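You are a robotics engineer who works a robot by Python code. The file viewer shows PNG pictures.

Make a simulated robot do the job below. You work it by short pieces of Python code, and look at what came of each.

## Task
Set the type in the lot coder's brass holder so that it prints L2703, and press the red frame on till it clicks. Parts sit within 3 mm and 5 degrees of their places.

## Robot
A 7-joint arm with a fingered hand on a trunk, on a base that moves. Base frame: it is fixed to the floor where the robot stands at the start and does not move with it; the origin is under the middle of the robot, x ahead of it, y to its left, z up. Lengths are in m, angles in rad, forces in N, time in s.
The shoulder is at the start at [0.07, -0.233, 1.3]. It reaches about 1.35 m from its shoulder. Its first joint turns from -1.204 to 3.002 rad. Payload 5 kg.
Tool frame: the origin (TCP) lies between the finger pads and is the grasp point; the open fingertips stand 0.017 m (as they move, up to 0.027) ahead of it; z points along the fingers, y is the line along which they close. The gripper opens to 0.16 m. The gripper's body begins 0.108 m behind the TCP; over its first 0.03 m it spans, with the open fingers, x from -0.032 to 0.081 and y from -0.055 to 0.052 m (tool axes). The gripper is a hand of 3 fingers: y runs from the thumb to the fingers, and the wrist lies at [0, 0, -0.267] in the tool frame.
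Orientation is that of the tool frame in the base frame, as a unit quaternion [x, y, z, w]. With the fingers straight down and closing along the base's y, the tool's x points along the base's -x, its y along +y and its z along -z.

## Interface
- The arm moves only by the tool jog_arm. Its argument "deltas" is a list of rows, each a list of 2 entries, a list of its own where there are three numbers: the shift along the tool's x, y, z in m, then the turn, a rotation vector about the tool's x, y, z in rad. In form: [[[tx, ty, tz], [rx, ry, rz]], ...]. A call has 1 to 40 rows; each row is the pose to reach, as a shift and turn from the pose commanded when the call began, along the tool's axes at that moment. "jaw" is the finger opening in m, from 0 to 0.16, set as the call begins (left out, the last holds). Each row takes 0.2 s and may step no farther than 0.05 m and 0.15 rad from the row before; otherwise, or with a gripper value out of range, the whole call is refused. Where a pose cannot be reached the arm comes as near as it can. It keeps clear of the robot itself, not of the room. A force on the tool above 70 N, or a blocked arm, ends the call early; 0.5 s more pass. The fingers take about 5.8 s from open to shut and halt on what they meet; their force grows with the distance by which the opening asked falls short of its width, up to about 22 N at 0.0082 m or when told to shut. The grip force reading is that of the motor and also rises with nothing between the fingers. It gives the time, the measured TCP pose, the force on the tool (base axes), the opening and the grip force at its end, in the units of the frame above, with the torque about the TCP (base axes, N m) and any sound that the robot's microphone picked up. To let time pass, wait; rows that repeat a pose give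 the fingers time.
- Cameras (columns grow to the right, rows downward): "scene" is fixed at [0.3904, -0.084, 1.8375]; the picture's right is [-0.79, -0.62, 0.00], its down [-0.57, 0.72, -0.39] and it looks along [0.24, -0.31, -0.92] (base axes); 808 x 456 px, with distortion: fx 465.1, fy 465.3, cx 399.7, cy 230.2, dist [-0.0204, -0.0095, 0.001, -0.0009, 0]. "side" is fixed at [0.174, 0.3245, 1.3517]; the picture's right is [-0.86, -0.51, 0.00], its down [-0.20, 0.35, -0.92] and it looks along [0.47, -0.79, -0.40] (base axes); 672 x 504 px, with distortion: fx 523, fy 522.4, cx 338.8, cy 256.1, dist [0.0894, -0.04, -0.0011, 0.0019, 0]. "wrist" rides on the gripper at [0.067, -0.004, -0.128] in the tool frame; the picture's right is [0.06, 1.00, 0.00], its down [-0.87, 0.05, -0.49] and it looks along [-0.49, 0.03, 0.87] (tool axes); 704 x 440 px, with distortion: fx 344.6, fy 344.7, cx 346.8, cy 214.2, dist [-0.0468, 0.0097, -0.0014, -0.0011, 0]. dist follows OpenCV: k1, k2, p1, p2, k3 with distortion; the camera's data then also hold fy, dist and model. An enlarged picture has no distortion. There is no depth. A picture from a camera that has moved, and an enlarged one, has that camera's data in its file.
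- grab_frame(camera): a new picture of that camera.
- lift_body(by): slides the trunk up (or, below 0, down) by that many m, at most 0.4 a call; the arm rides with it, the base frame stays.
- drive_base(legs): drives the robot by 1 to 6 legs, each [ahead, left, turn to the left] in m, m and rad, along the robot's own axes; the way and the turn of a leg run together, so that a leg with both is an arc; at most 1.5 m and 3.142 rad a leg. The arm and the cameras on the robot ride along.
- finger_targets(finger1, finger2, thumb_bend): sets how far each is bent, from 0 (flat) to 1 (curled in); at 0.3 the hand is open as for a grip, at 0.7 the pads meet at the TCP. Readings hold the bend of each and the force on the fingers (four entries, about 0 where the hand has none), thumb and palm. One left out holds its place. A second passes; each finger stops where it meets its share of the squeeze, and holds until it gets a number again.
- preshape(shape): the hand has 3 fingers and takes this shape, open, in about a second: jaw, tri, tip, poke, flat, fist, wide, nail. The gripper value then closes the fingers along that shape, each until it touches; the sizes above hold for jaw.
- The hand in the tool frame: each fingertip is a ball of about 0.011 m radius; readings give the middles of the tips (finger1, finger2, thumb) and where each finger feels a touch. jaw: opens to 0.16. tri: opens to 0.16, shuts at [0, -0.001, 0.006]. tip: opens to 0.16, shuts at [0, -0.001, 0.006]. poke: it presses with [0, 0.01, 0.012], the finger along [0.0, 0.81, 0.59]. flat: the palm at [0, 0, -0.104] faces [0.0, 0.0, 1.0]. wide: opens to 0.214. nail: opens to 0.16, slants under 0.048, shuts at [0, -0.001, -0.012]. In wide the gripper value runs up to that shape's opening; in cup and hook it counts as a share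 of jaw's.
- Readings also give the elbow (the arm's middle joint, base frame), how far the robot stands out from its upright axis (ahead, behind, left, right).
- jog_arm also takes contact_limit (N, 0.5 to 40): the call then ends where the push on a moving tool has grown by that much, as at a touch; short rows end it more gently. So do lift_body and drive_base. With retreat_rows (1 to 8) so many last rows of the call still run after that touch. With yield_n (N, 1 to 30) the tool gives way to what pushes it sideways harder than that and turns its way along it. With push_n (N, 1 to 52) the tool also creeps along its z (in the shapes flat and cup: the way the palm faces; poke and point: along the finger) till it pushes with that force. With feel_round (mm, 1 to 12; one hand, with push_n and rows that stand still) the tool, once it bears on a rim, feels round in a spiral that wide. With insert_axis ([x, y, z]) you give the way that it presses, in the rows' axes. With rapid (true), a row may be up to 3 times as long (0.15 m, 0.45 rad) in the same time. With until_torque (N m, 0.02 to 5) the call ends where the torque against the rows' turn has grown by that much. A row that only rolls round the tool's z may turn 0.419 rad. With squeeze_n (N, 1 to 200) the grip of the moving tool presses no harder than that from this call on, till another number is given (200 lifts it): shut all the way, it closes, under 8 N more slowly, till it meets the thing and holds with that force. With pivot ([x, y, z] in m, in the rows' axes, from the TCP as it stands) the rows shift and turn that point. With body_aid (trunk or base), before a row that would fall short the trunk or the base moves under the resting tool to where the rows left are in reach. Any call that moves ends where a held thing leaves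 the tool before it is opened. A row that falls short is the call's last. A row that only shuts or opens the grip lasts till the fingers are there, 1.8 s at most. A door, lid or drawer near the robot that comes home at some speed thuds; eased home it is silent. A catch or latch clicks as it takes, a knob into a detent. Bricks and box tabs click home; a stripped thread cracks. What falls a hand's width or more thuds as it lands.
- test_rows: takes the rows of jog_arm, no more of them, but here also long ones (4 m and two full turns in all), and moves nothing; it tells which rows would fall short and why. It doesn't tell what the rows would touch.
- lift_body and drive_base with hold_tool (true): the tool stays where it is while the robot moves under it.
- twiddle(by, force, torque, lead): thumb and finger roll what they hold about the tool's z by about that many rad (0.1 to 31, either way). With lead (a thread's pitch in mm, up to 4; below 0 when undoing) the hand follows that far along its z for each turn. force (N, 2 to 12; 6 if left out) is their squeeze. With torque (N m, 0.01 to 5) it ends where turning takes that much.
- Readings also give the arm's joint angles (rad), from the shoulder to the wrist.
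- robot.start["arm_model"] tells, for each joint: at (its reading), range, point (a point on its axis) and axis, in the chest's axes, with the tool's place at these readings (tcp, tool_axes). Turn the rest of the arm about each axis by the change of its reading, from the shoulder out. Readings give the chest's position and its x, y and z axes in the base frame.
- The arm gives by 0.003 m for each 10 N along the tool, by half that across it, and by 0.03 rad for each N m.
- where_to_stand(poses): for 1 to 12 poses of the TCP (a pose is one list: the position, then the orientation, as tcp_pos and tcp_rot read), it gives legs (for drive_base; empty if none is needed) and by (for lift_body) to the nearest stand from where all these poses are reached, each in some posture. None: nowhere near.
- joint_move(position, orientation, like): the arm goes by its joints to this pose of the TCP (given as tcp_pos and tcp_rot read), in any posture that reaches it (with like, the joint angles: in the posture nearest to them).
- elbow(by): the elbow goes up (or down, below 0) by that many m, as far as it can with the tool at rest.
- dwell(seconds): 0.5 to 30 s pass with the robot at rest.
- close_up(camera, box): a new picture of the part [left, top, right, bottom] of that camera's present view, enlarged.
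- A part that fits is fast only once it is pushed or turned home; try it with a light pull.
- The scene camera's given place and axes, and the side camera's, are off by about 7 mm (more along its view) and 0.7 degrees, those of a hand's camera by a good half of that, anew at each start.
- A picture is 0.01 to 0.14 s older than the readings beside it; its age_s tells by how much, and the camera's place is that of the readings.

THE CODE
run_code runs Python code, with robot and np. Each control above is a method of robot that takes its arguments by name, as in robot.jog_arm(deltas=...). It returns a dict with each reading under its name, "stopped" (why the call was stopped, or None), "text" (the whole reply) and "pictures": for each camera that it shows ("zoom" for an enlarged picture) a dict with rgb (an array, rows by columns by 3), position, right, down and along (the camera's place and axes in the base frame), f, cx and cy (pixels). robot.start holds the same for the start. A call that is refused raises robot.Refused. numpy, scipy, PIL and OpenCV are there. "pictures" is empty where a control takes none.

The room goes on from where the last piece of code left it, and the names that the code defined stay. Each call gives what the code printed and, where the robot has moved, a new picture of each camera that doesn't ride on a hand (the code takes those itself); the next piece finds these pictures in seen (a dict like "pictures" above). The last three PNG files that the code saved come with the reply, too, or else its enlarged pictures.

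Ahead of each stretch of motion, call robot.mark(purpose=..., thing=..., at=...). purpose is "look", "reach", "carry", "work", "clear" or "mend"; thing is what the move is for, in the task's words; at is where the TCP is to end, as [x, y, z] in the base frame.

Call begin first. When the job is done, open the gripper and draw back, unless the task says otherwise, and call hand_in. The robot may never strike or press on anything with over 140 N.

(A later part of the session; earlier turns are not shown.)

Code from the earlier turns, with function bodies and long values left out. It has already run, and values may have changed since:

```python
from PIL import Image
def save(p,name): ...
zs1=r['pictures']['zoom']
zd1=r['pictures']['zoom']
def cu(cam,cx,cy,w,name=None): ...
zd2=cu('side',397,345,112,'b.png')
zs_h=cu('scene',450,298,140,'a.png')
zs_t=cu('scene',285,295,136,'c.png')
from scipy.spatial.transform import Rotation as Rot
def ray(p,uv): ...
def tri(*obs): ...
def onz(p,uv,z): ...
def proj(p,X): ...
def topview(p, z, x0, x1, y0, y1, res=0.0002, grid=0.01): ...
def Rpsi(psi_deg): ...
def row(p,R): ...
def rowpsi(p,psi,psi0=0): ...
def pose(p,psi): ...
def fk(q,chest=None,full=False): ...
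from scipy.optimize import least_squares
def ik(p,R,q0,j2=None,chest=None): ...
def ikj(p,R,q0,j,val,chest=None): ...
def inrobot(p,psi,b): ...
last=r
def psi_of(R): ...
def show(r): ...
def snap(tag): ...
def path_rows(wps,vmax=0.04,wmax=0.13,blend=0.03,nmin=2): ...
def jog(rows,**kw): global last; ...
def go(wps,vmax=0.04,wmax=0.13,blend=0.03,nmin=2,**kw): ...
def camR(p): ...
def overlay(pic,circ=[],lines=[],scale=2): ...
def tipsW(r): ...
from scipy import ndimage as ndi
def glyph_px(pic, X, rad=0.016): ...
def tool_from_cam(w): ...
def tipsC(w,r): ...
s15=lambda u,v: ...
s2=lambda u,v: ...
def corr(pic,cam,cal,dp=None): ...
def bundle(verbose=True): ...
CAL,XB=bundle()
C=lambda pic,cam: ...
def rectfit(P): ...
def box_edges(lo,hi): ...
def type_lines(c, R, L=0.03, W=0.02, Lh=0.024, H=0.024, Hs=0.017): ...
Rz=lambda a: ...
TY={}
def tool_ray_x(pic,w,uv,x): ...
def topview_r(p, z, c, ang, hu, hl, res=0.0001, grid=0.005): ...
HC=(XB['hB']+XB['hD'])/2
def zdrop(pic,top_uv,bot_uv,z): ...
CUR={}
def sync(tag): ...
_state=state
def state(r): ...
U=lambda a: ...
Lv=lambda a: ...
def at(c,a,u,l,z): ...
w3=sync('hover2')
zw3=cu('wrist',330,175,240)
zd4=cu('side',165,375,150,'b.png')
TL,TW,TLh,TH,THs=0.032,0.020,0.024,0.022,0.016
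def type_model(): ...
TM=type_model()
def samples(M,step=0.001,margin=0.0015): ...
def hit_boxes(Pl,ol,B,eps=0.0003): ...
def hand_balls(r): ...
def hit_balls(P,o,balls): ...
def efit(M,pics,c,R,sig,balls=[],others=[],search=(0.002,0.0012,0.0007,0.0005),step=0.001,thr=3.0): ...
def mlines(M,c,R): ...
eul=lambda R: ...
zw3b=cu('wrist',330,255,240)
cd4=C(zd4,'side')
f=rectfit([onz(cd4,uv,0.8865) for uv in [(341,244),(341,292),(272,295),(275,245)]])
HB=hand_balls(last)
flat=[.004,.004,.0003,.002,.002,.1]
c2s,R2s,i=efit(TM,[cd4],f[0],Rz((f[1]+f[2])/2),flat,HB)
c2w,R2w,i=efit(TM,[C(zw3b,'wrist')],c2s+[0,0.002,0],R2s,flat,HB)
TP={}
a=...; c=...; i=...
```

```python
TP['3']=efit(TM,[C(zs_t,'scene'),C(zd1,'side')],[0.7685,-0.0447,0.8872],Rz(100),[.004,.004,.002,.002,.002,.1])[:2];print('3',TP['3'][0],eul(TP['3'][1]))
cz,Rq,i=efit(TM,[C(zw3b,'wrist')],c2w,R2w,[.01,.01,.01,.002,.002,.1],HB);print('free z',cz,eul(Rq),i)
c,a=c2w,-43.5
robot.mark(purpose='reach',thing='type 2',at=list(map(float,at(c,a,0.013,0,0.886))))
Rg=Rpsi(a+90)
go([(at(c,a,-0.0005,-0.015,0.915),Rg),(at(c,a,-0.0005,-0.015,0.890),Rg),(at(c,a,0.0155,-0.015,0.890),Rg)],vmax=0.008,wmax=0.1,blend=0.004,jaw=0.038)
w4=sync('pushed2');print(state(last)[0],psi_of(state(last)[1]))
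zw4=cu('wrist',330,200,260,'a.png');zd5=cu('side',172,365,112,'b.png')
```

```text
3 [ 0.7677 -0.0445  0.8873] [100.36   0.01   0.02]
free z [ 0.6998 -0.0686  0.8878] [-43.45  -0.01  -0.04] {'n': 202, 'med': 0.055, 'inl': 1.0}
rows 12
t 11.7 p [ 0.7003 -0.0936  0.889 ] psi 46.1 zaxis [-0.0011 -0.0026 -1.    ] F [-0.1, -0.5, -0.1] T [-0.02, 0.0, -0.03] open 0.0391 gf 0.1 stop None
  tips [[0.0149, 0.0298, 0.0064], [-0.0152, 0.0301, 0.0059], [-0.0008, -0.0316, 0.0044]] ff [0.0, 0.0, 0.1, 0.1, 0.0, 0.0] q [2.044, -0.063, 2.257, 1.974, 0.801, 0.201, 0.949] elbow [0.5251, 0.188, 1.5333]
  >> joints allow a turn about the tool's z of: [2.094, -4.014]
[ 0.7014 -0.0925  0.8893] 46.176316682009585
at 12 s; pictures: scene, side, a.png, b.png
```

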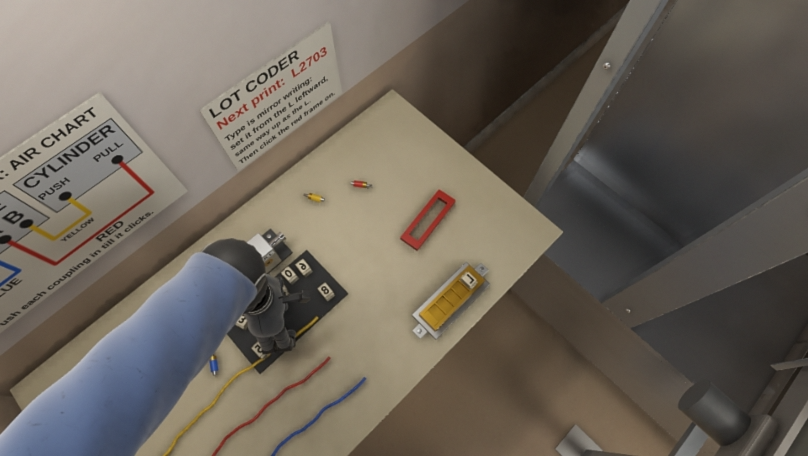

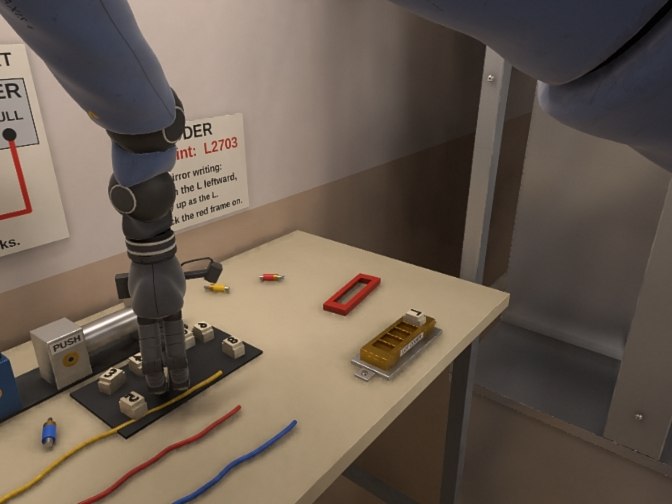

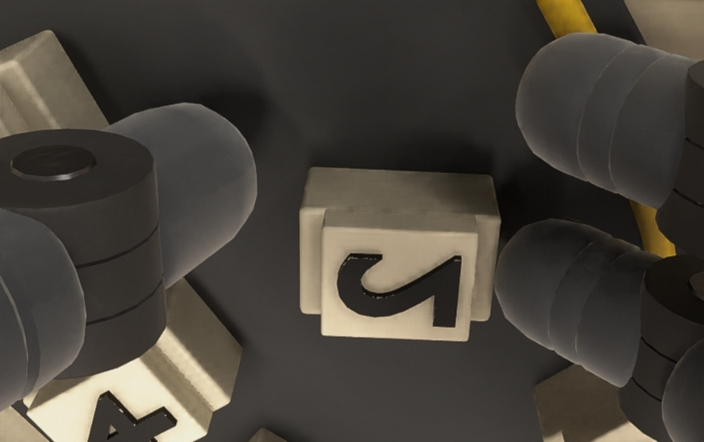

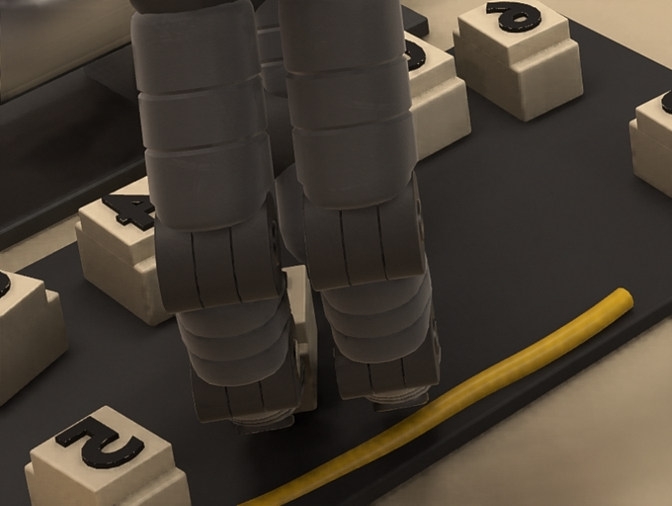

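```python
def intool(c,R):
    p,Rt=state(last);return Rt.inv().apply(c-p)
def fit_type(pic,c,a,sig=[.01,.01,.01,.003,.003,.2],**k):
    best=None
    for du in (-0.003,0,0.003):
        for dl in (-0.003,0,0.003):
            cc,R,i=efit(TM,[pic],at(c,a,du,dl,c[2]),Rz(a),sig,hand_balls(last),**k)
            sc=i['n']*i['inl']
            if best is None or sc>best[0]: best=(sc,cc,R,i)
    return best[1:]
cw4=C(zw4,'wrist')
c2,R2,i=fit_type(cw4,at(c2w,-43.5,0.013,0,0.8872),-43.5);print(c2,eul(R2),i,'in tool',intool(c2,R2))
Image.fromarray(overlay(cw4,[(x,0.011) for x in tipsW(last)],lines=mlines(TM,c2,R2)+mlines(TM,*TP['4'])+mlines(TM,*TP['7'])+mlines(TM,*TP['5']),scale=1.5)).save('a.png')
p,R=state(last)
Image.fromarray(overlay(C(zd5,'side'),[(x,0.011) for x in tipsW(last)],lines=mlines(TM,c2,R2)+mlines(TM,*TP['5'])+[p+R.apply([[0,0.03,0.017],[0,0.057,-0.02],[0,0.07,-0.057]])],scale=1.5)).save('b.png')
```

```text
[ 0.7098 -0.0797  0.8881] [-43.5    0.01  -0.02] {'n': 194, 'med': 0.063, 'inl': 1.0} in tool [-0.015   0.0029  0.0012]
at 12 s; pictures: a.png, b.png
```

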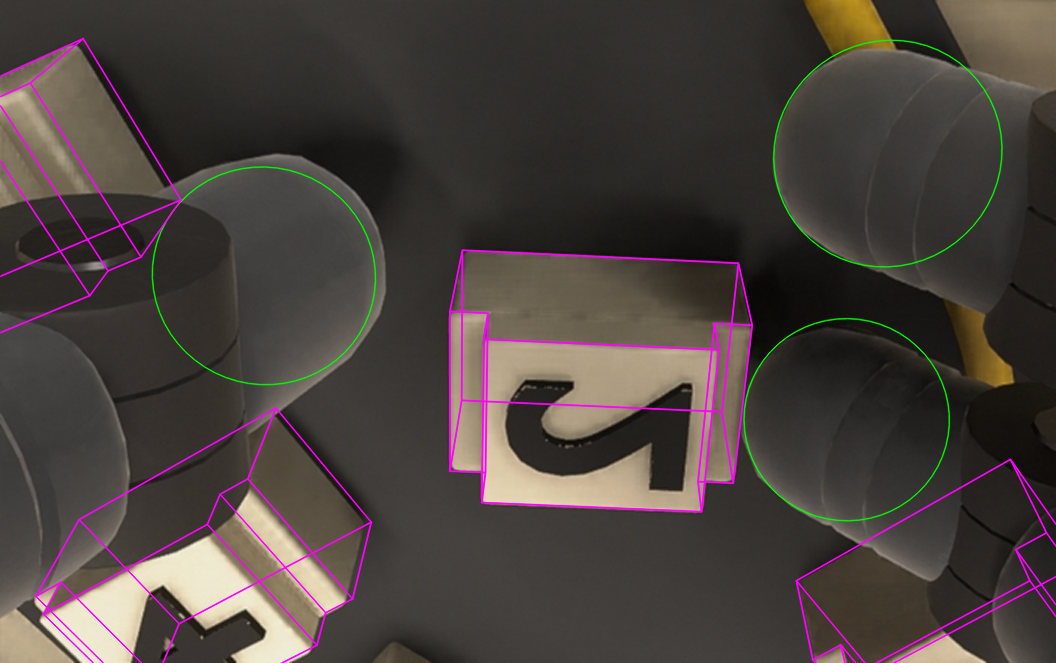

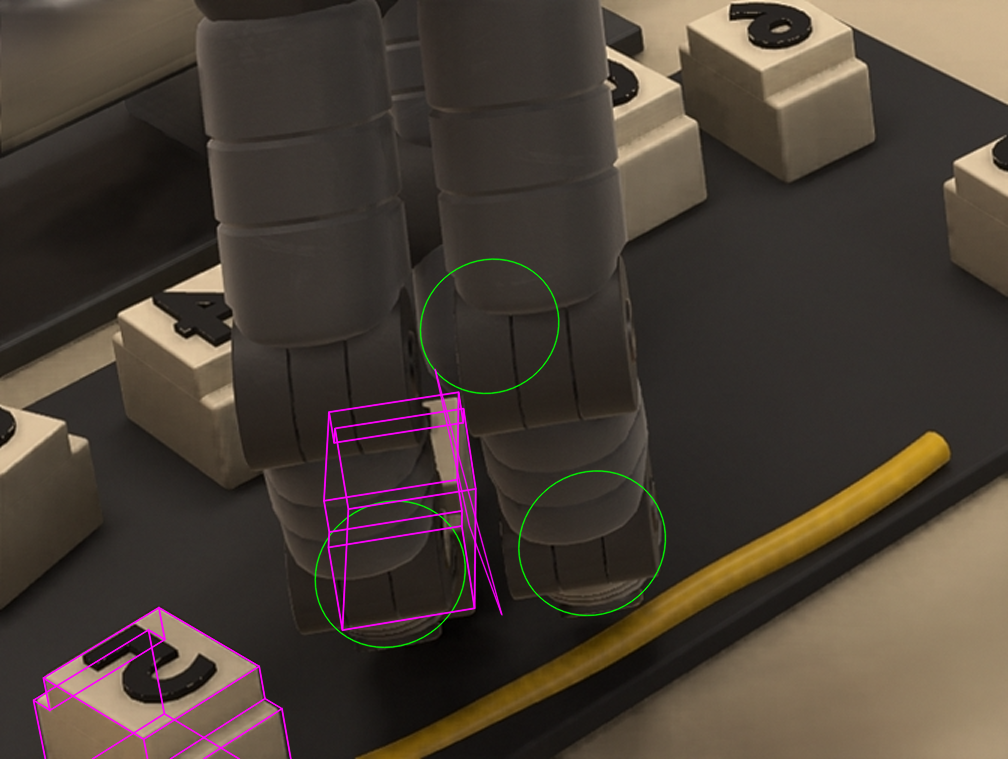

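```python
Z3=[0,0,0]
jog([[[-0.001,0.002,0],Z3],[[-0.006,0.0025,0.0005],Z3],[[-0.012,0.0025,0.002],Z3],[[-0.015,0.0025,0.0028],Z3]])
jog([[Z3,Z3]],jaw=0.0,squeeze_n=8)
w5=sync('grip2');zw5=cu('wrist',335,185,240);cw5=C(zw5,'wrist')
c2,R2,i=fit_type(cw5,c2,-43.5,sig=[.01,.01,.01,.05,.05,.2]);print(c2,eul(R2),i,'in tool',intool(c2,R2))
Image.fromarray(overlay(cw5,[(x,0.011) for x in tipsW(last)],lines=mlines(TM,c2,R2),scale=1.5)).save('a.png')
zd6=cu('side',172,365,112,'b.png')
```

```text
t 13.0 p [ 0.7107 -0.0807  0.8858] psi 46.1 zaxis [ 0.0016 -0.0037 -1.    ] F [0.4, 0.3, -0.1] T [-0.05, -0.01, -0.03] open 0.0391 gf 0.0 stop None
  tips [[0.0149, 0.0298, 0.0064], [-0.0152, 0.0301, 0.0059], [-0.0008, -0.0316, 0.0044]] ff [0.0, 0.1, 0.0, 0.1, 0.0, 0.0] q [2.037, -0.073, 2.271, 1.953, 0.799, 0.208, 0.981] elbow [0.5216, 0.1982, 1.528]
  >> joints allow a turn about the tool's z of: [2.094, -4.014]
t 14.3 p [ 0.71   -0.0803  0.8867] psi 46.1 zaxis [ 0.0016 -0.0037 -1.    ] F [0.1, -0.7, 0.1] T [-0.04, -0.01, 0.01] open 0.0275 gf 5.3 stop None
  tips [[0.0145, 0.0254, 0.0061], [-0.0147, 0.0234, 0.0057], [-0.0002, -0.0238, 0.0049]] ff [2.6, 1.7, 0.0, 0.0, 4.5, 0.0] q [2.037, -0.073, 2.271, 1.953, 0.799, 0.208, 0.979] elbow [0.5216, 0.1982, 1.528]
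  >> mean force: [0.0, 0.01, 0.12]
  >> touch: [[0.0121, 0.0165, 0.0054], [-0.0082, 0.0181, 0.0064], [0.0006, -0.0143, 0.0045]]
  >> joints allow a turn about the tool's z of: [2.094, -4.014]
[ 0.7098 -0.0785  0.8881] [-41.38  -0.65  -0.29] {'n': 156, 'med': 0.042, 'inl': 1.0} in tool [ 0.0007  0.0014 -0.0023]
at 14 s; pictures: scene, side, a.png, b.png
```

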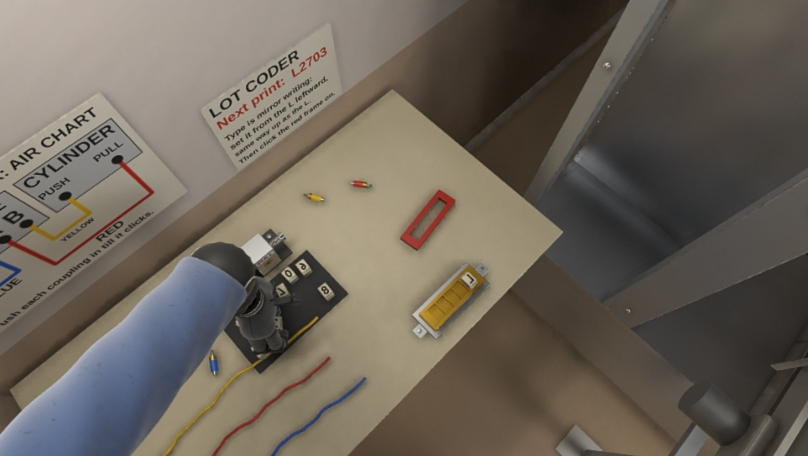

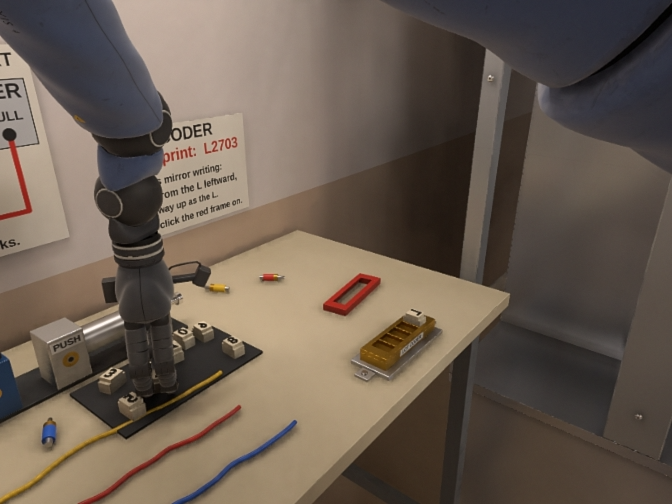

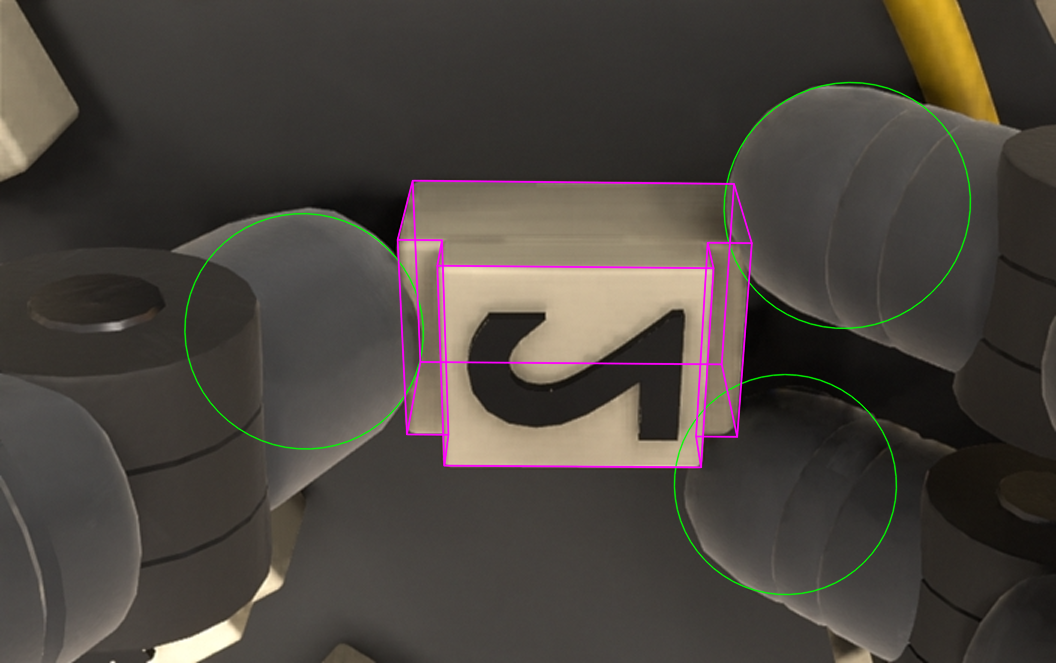

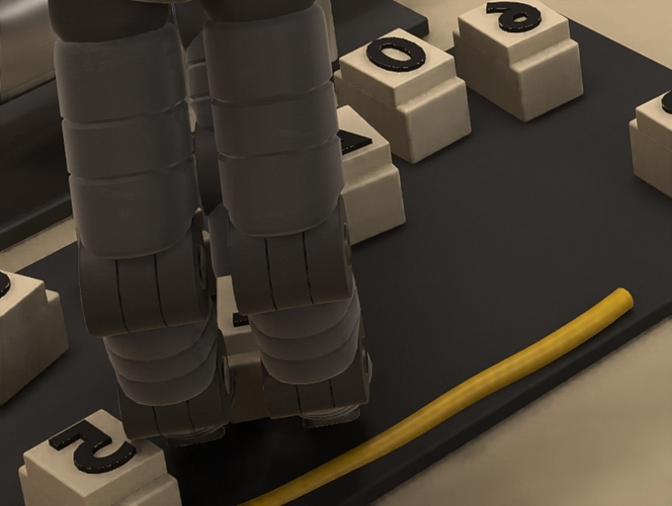

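```python
HA=-7.4;HC0=at(HC,HA,0.0003,-0.0003,0.889);PITCH=0.0238
def holder_model(PITCH=0.0238,PL=0.0328,PW=0.0212,OL=0.1515,OW=0.0476,DP=0.0065):
    rect=lambda u0,u1,l0,l1,z:[((u0,l0,z),(u1,l0,z)),((u1,l0,z),(u1,l1,z)),((u1,l1,z),(u0,l1,z)),((u0,l1,z),(u0,l0,z))]
    E=rect(-OW/2,OW/2,-OL/2,OL/2,0)
    for k in range(-2,3): E+=rect(-PL/2,PL/2,k*PITCH-PW/2,k*PITCH+PW/2,0)
    return dict(E=np.array(E),B=np.array([((-OW/2,-OL/2,-0.02),(OW/2,OL/2,0))]))
HM=holder_model()
def pocket(k,hc=None,ha=None,z=0.889):
    return at(HC0 if hc is None else hc,HA if ha is None else ha,0,(k-2)*PITCH,z)
def grasp_of(c,R):
    p,Rt=state(last);return Rt.inv().apply(c-p),Rt.inv()*R
def tool_for(G,c,R):
    Rt=R*G[1].inv();return np.array(c)-Rt.apply(G[0]),Rt
G=grasp_of(c2,Rz(eul(R2)[0]))
p,R=state(last)
pt,Rt=tool_for(G,pocket(1,z=0.889+0.021+TH),Rz(HA))
robot.mark(purpose='carry',thing='type 2',at=list(map(float,pt-[0,0,0.024])))
go([(p+[0,0,0.06],R),(pt+[0,0,0.025],Rt),(pt,Rt)],vmax=0.035,blend=0.025)
w6=sync('over_p1');save(w6,'a.png');zw6=cu('wrist',335,170,340,'b.png');zd7=cu('side',397,325,112,'c.png')
```

```text
rows 16
t 18.1 p [ 0.4556 -0.3777  0.9294] psi 80.0 zaxis [ 0.  0. -1.] F [0.5, -0.1, -0.9] T [0.0, -0.03, 0.01] open 0.0262 gf 7.9 stop None
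  tips [[0.0145, 0.0254, 0.0061], [-0.0149, 0.022, 0.0062], [-0.0002, -0.0238, 0.0049]] ff [4.2, 3.1, 0.0, 0.0, 6.7, 0.0] q [2.082, 0.353, 1.836, 2.26, 0.93, 0.099, -0.398] elbow [0.5688, -0.0492, 1.5465]
  >> touch: [[0.0115, 0.0173, 0.0062], [-0.0087, 0.0179, 0.0052], [0.0017, -0.0138, 0.0048]]
  >> joints allow a turn about the tool's z of: [3.491, -2.618]
at 18 s; pictures: scene, side, a.png, b.png, c.png
```

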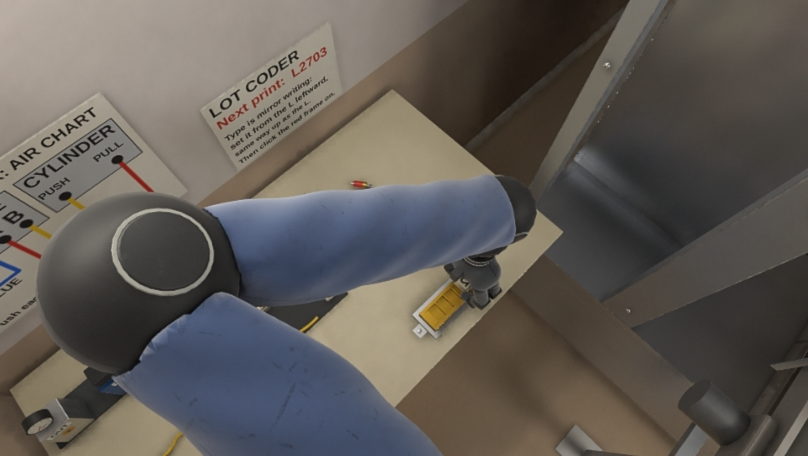

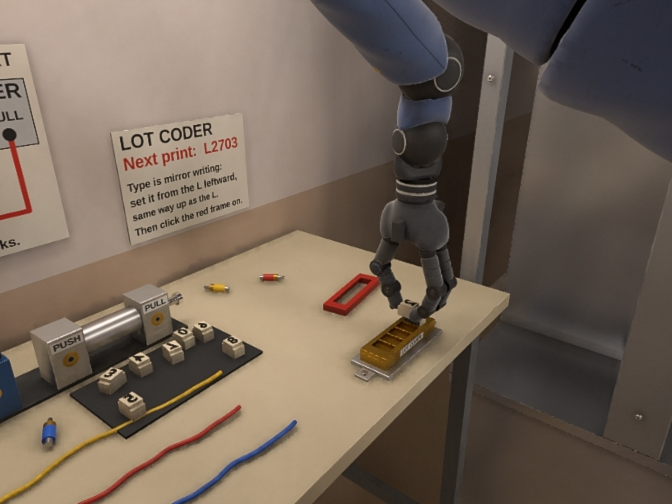

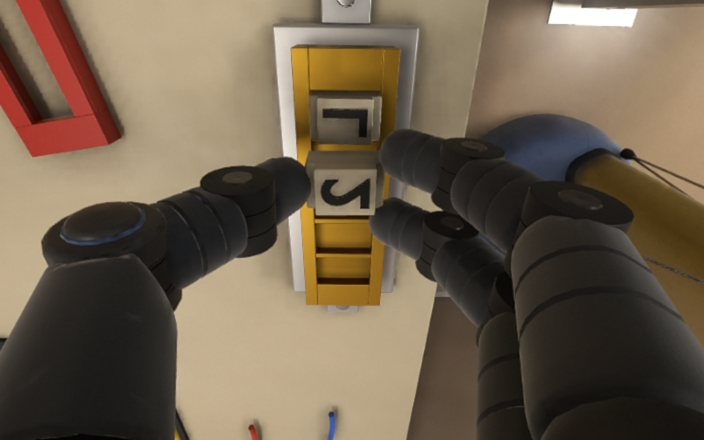

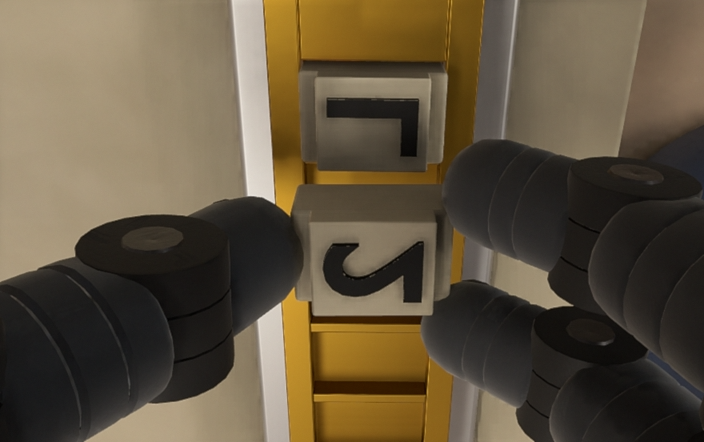

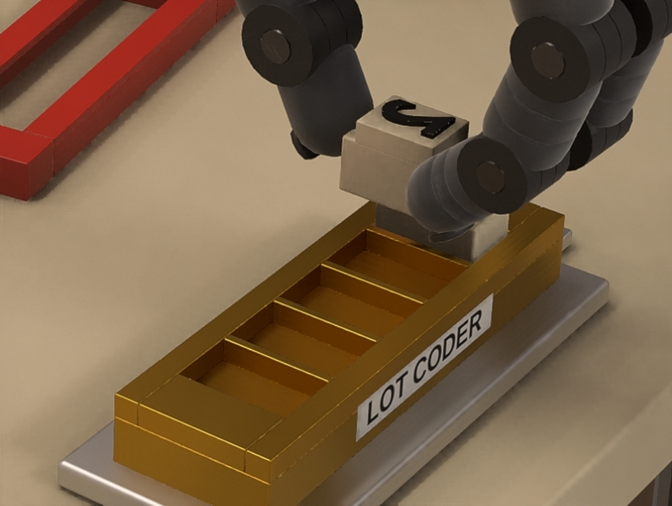

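```python
zw6b=cu('wrist',340,175,450);zw6c=cu('wrist',340,160,220)
HB=hand_balls(last)
# holder in the fixed cameras
Lc=pocket(0,z=0.905)
hcF,hRF,i=efit(HM,[C(zs_h,'scene'),C(zd2,'side')],HC0,Rz(HA),[.003,.003,.003,.003,.003,.03],others=[(TM,Lc,Rz(HA))],search=(0.001,0.0007,0.0005));print('holder fixed',hcF,eul(hRF),i)
LcF,LRF,i=efit(TM,[C(zs_h,'scene'),C(zd2,'side')],Lc,Rz(HA),[.003,.003,.003,.003,.003,.03],others=[(HM,hcF,hRF)]);print('L fixed',hRF.inv().apply(LcF-hcF),eul(LRF),i)
p,R=state(last);cg=p+R.apply(G[0]);Rg=R*G[1]
ct,Rt_,i=fit_type(C(zw6c,'wrist'),cg,eul(Rg)[0],sig=[.01,.01,.01,.1,.1,.2],thr=1.5);print('type wrist',ct,eul(Rt_),i,intool(ct,Rt_))
def fit_holder(pic,others,c=None,balls=None,wide=True,sig=[.006,.006,.004,.004,.004,.03]):
    best=None;c=hcF if c is None else c
    for du in ((-0.002,0,0.002) if wide else (0,)):
        for dl in ((-0.003,-0.001,0.001,0.003) if wide else (0,)):
            cc,R,i=efit(HM,[pic],at(c,HA,du,dl,c[2]),hRF,sig,hand_balls(last) if balls is None else balls,others,search=(0.0015,0.001,0.0006,0.0005))
            sc=i['n']*i['inl']
            if best is None or sc>best[0]: best=(sc,cc,R,i)
    return best[1:]
hcW,hRW,i=fit_holder(C(zw6b,'wrist'),[(TM,ct,Rt_),(TM,LcF,LRF)]);print('holder wrist',hcW,eul(hRW),i)
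LcW,LRW,i=efit(TM,[C(zw6c,'wrist')],LcF+hcW-hcF,hRW,[.005,.005,.005,.003,.003,.03],HB,others=[(HM,hcW,hRW),(TM,ct,Rt_)],thr=1.5);print('L wrist',hRW.inv().apply(LcW-hcW),eul(LRW),i)
print('type in holder (wrist)',hRW.inv().apply(ct-hcW),eul(hRW.inv()*Rt_))
Image.fromarray(overlay(C(zw6b,'wrist'),lines=mlines(TM,ct,Rt_)+mlines(HM,hcW,hRW),scale=2)).save('a.png')
def rebase(pic,c,R):
    q=dict(pic);q['position']=R.inv().apply(pic['position']-c)
    for k in ('right','down','along'): q[k]=R.inv().apply(pic[k])
    return q
hcS,hRS,i=fit_holder(C(zd2,'side'),[(TM,LcF,LRF)],balls=[],wide=False,sig=[.001,.001,.001,.002,.002,.01]);print('holder side',hcS,eul(hRS),i)
HBh=[(hRW.inv().apply(c-hcW),r) for c,r in HB]
pw,ps=rebase(C(zw6c,'wrist'),hcW,hRW),rebase(C(zd7,'side'),hcS,hRS)
cj,Rj,i=efit(TM,[pw,ps],hRW.inv().apply(ct-hcW),hRW.inv()*Rt_,[.01,.01,.01,.2,.2,.2],HBh,thr=1.5);print('joint',cj,eul(Rj),i)
Image.fromarray(overlay(ps,lines=mlines(TM,cj,Rj)+mlines(HM,np.zeros(3),Rz(0)),scale=1.5)).save('b.png')
Image.fromarray(overlay(pw,lines=mlines(TM,cj,Rj),scale=1.5)).save('c.png')
```

```text
holder fixed [ 0.4571 -0.35    0.8893] [-7.43  0.15  0.06] {'n': 1426, 'med': 0.181, 'inl': 0.96}
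L fixed [ 0.     -0.0478  0.0158] [-7.25  0.    0.02] {'n': 329, 'med': 0.144, 'inl': 0.87}
type wrist [ 0.4545 -0.378   0.9303] [-7.18 -0.61  0.41] {'n': 153, 'med': 0.061, 'inl': 0.99} [ 0.0006  0.0014 -0.0015]
holder wrist [ 0.4586 -0.3518  0.8874] [-7.38  0.16 -0.1 ] {'n': 521, 'med': 0.091, 'inl': 0.99}
L wrist [-0.0003 -0.0475  0.0159] [-7.41  0.16 -0.09] {'n': 157, 'med': 0.051, 'inl': 1.0}
type in holder (wrist) [-0.0008 -0.0265  0.0429] [ 0.2  -0.77  0.51]
holder side [ 0.4575 -0.3505  0.8888] [-7.37  0.22  0.13] {'n': 645, 'med': 0.088, 'inl': 0.99}
joint [-0.0007 -0.027   0.0437] [ 0.4  -0.05  0.94] {'n': 240, 'med': 0.075, 'inl': 0.96}
at 18 s; pictures: a.png, b.png, c.png
```

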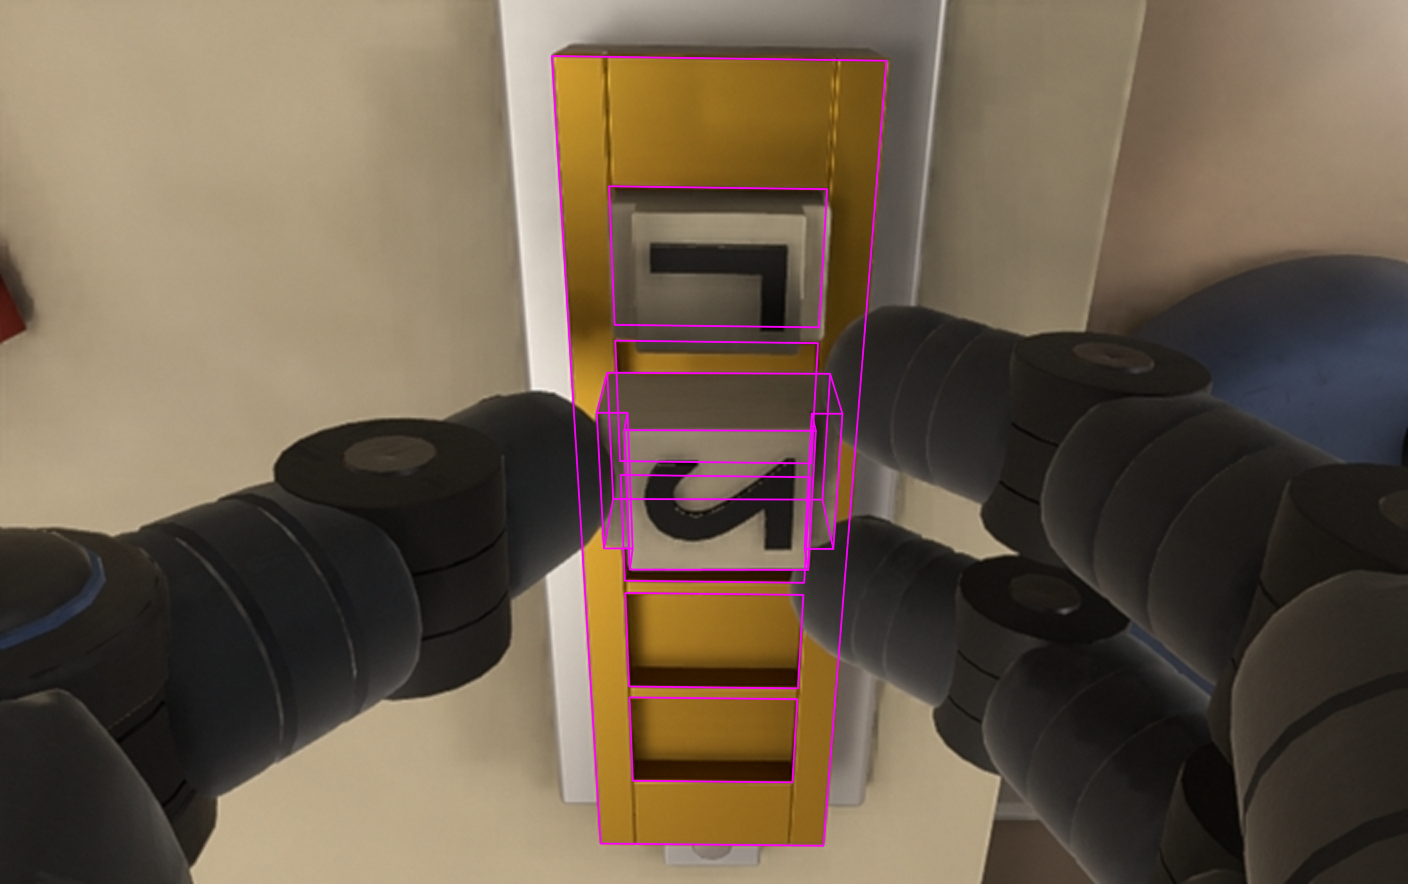

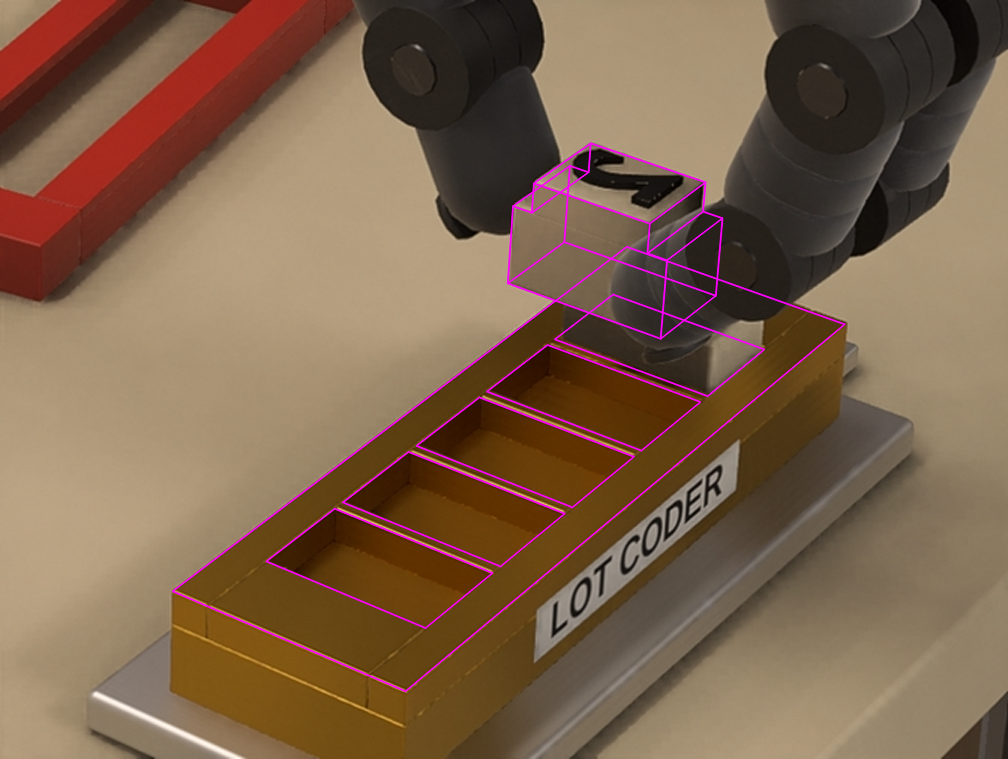

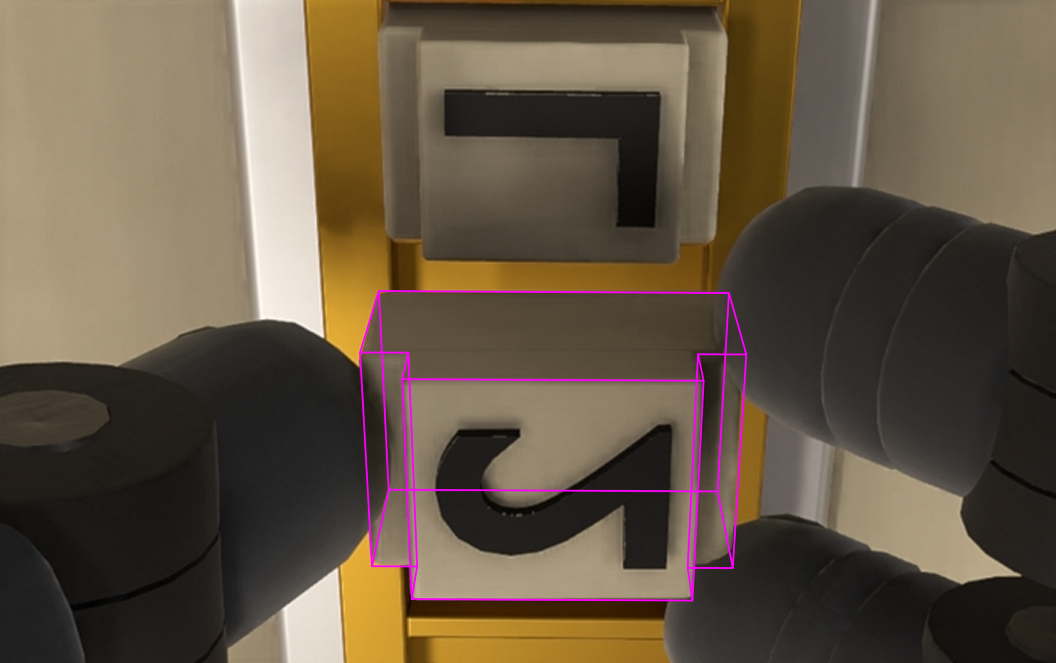

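```python
SET=[(TM,np.array([0,-2*PITCH,0.0158]),Rz(0))]
ST=dict(G=grasp_of(ct,Rt_),hc=hcW)
zs_h2=None
def measure_ins(tag,wide=False,scene=False):
    sync(tag);HB=hand_balls(last);p,R=state(last)
    zb=C(cu('wrist',340,185,520),'wrist');zc=C(cu('wrist',340,170,220),'wrist');zd=C(cu('side',397,330,112),'side')
    G=ST['G'];cg=p+R.apply(G[0]);Rg=R*G[1]
    ct,Rt_,i1=efit(TM,[zc],cg,Rg,[.005,.005,.005,.1,.1,.2],HB,thr=1.5)
    hc=ST['hc'];oth=[(TM,ct,Rt_)]+[(M,hc+hRF.apply(c),hRF*Rr) for M,c,Rr in SET]
    hc,hR,i2=fit_holder(zb,oth,c=hc);ST['hc']=hc;ST['hR']=hR
    HBh=[(hR.inv().apply(c-hc),r) for c,r in HB]
    pw,ps=rebase(zc,hc,hR),rebase(zd,hcS,hRS)
    c1,R1=hR.inv().apply(ct-hc),hR.inv()*Rt_
    cj,Rj,i3=efit(TM,[pw,ps],c1,R1,[.01,.01,.01,.2,.2,.2],HBh,others=SET+[(HM,np.array([0,0,-0.001]),Rz(0))],thr=1.5)
    ST['G']=grasp_of(hc+hR.apply(cj),hR*Rj);ST['cj']=cj;ST['Rj']=Rj
    b=cj+Rj.apply([0,0,-TH]);ST['base']=b
    print('holder',hc,eul(hR),i2,'\n wrist only base',c1+R1.apply([0,0,-TH]),eul(R1),i1,'\n joint base',b,eul(Rj),i3,'in tool',ST['G'][0])
    Image.fromarray(overlay(ps,lines=mlines(TM,cj,Rj),scale=1.2)).save('a.png')
    Image.fromarray(overlay(pw,lines=mlines(TM,cj,Rj),scale=1.2)).save('b.png')
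    Image.fromarray(overlay(zb,lines=mlines(HM,hc,hR),scale=1.2)).save('c.png')
    return b,Rj
def hmove(d,n,rot=None,lat_first=True,**kw):
    # shift d (holder axes) of the held piece's foot, with a small turn rot about it
    p,R=state(last);hR=Rz(HA);rows=[]
    foot=ST['G'][0]+ST['G'][1].apply([0,0,-TH])
    rv=np.zeros(3) if rot is None else R.inv().apply(hR.apply(rot.as_rotvec()))
    for k in range(1,n+1):
        t=k/n;tl=min(1,1.5*t) if lat_first else t;tz=np.sin(t*np.pi/2) if n>2 else t
        s=R.inv().apply(hR.apply([d[0]*tl,d[1]*tl,d[2]*tz]))+foot-Rot.from_rotvec(rv*tl).apply(foot)
        rows.append([list(map(float,s)),list(map(float,rv*tl))])
    return jog(rows,**kw)
b=cj+Rj.apply([0,0,-TH])
hmove(np.array([0,-PITCH,0.004])-b,5,rot=Rot.from_euler('ZYX',[-0.3,0.2,-0.7],degrees=True))
b,Rj=measure_ins('p1_low')
```

```text
t 19.2 p [ 0.4566 -0.3728  0.9107] psi 80.0 zaxis [-0.0069 -0.0136 -0.9999] F [-0.2, -0.5, -0.1] T [-0.01, 0.01, -0.01] open 0.0262 gf 8.6 stop None
  tips [[0.0145, 0.0254, 0.0061], [-0.0149, 0.022, 0.0062], [-0.0002, -0.0238, 0.0049]] ff [4.4, 3.1, 0.0, 0.0, 6.7, 0.0] q [2.051, 0.353, 1.874, 2.257, 0.915, 0.063, -0.38] elbow [0.5793, -0.0486, 1.5259]
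  >> touch: [[0.0118, 0.0166, 0.0062], [-0.0069, 0.0187, 0.0054], [0.0012, -0.0142, 0.0046]]
  >> joints allow a turn about the tool's z of: [3.491, -2.618]
holder [ 0.4588 -0.3505  0.8888] [-7.39  0.15 -0.08] {'n': 500, 'med': 0.092, 'inl': 0.94} 
 wrist only base [ 0.0006 -0.0217  0.002 ] [ 0.2  -0.83 -0.02] {'n': 153, 'med': 0.035, 'inl': 1.0} 
 joint base [ 0.0003 -0.0221  0.0032] [0.32 0.14 0.33] {'n': 209, 'med': 0.089, 'inl': 0.95} in tool [ 0.0013  0.0013 -0.0028]
at 19 s; pictures: scene, side, a.png, b.png, c.png
```

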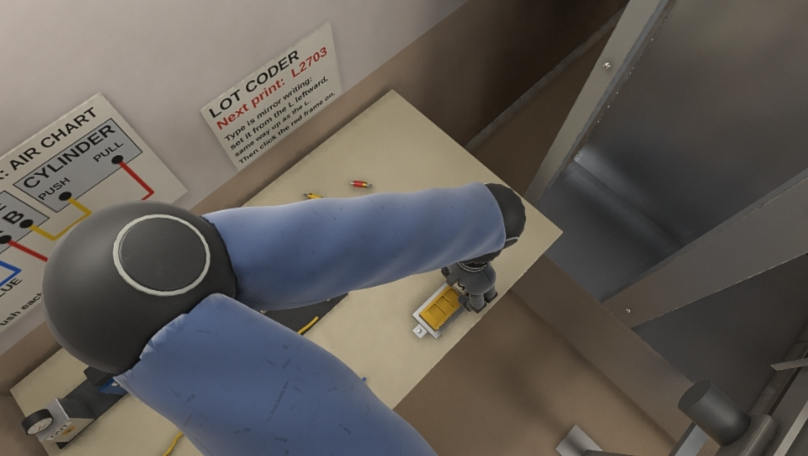

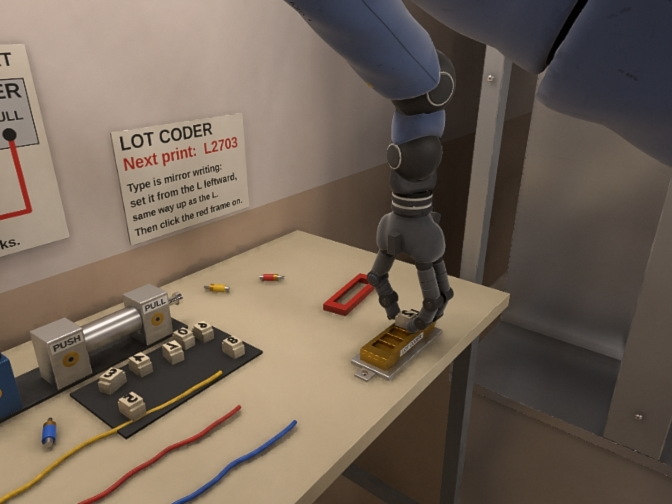

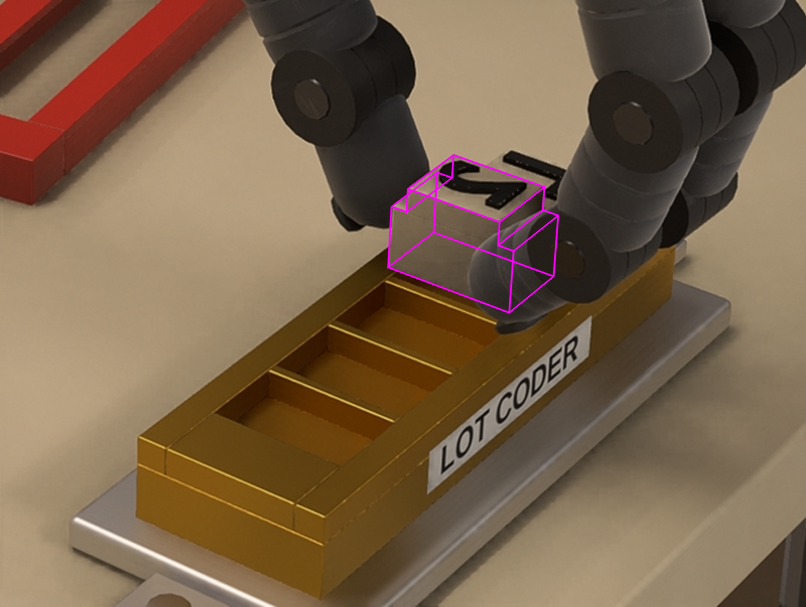

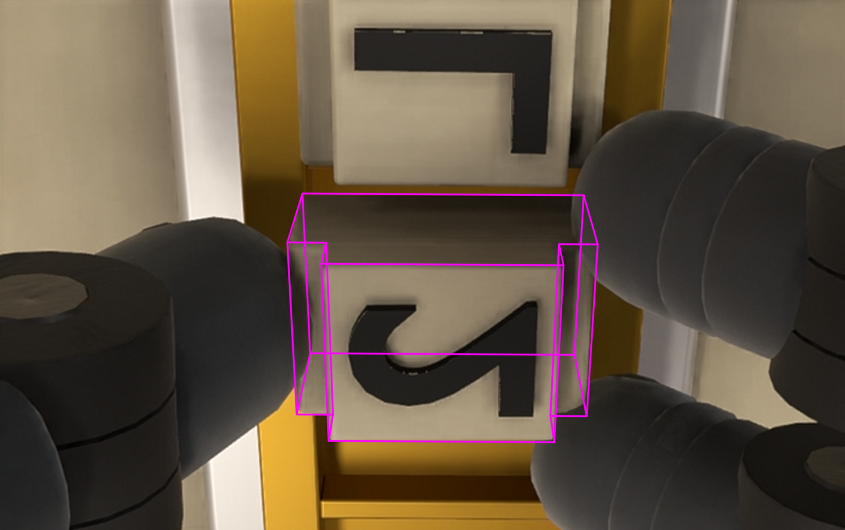

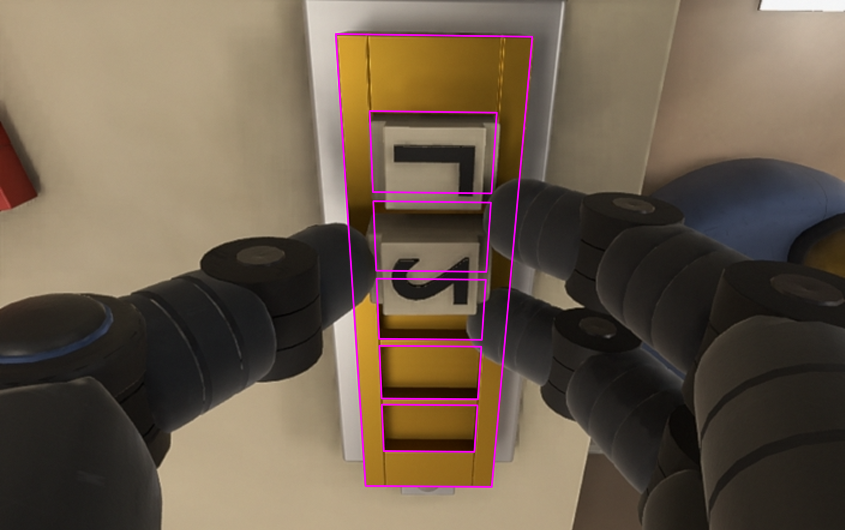

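```python
import time
b,Rj=measure_ins('p1_low2')
hmove(np.array([0,-PITCH,0.0015])-b,2)
time.sleep(0.5)
b,Rj=measure_ins('p1_low3')
```

```text
holder [ 0.4588 -0.351   0.8894] [-7.4   0.15 -0.1 ] {'n': 506, 'med': 0.095, 'inl': 0.93} 
 wrist only base [ 0.0006 -0.0212  0.0015] [ 0.23 -0.77  0.04] {'n': 153, 'med': 0.037, 'inl': 1.0} 
 joint base [ 0.0004 -0.0214  0.0018] [ 0.41 -0.28 -0.01] {'n': 203, 'med': 0.049, 'inl': 0.9} in tool [ 0.0009  0.0014 -0.002 ]
t 19.8 p [ 0.4554 -0.3751  0.913 ] psi 80.0 zaxis [-0.0069 -0.0136 -0.9999] F [-0.2, 0.1, 0.5] T [0.03, -0.02, 0.01] open 0.0262 gf 7.8 stop None
  tips [[0.0145, 0.0254, 0.0061], [-0.0149, 0.022, 0.0062], [-0.0002, -0.0238, 0.0049]] ff [4.2, 3.1, 0.1, 0.0, 6.7, 0.0] q [2.053, 0.356, 1.871, 2.255, 0.916, 0.065, -0.384] elbow [0.5784, -0.045, 1.5275]
  >> touch: [[0.0115, 0.0172, 0.0054], [-0.008, 0.0177, 0.0061], [0.001, -0.0142, 0.0049]]
  >> joints allow a turn about the tool's z of: [3.491, -2.618]
holder [ 0.4595 -0.3508  0.8891] [-7.29  0.1  -0.06] {'n': 508, 'med': 0.094, 'inl': 0.99} 
 wrist only base [ 0.0005 -0.0226  0.0021] [-0.26 -1.6   2.81] {'n': 153, 'med': 0.087, 'inl': 0.99} 
 joint base [-0.     -0.0242  0.0034] [ 0.3  -0.    0.46] {'n': 206, 'med': 0.085, 'inl': 0.94} in tool [ 0.0011  0.0013 -0.0025]
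at 20 s; pictures: scene, side, a.png, b.png, c.png
```

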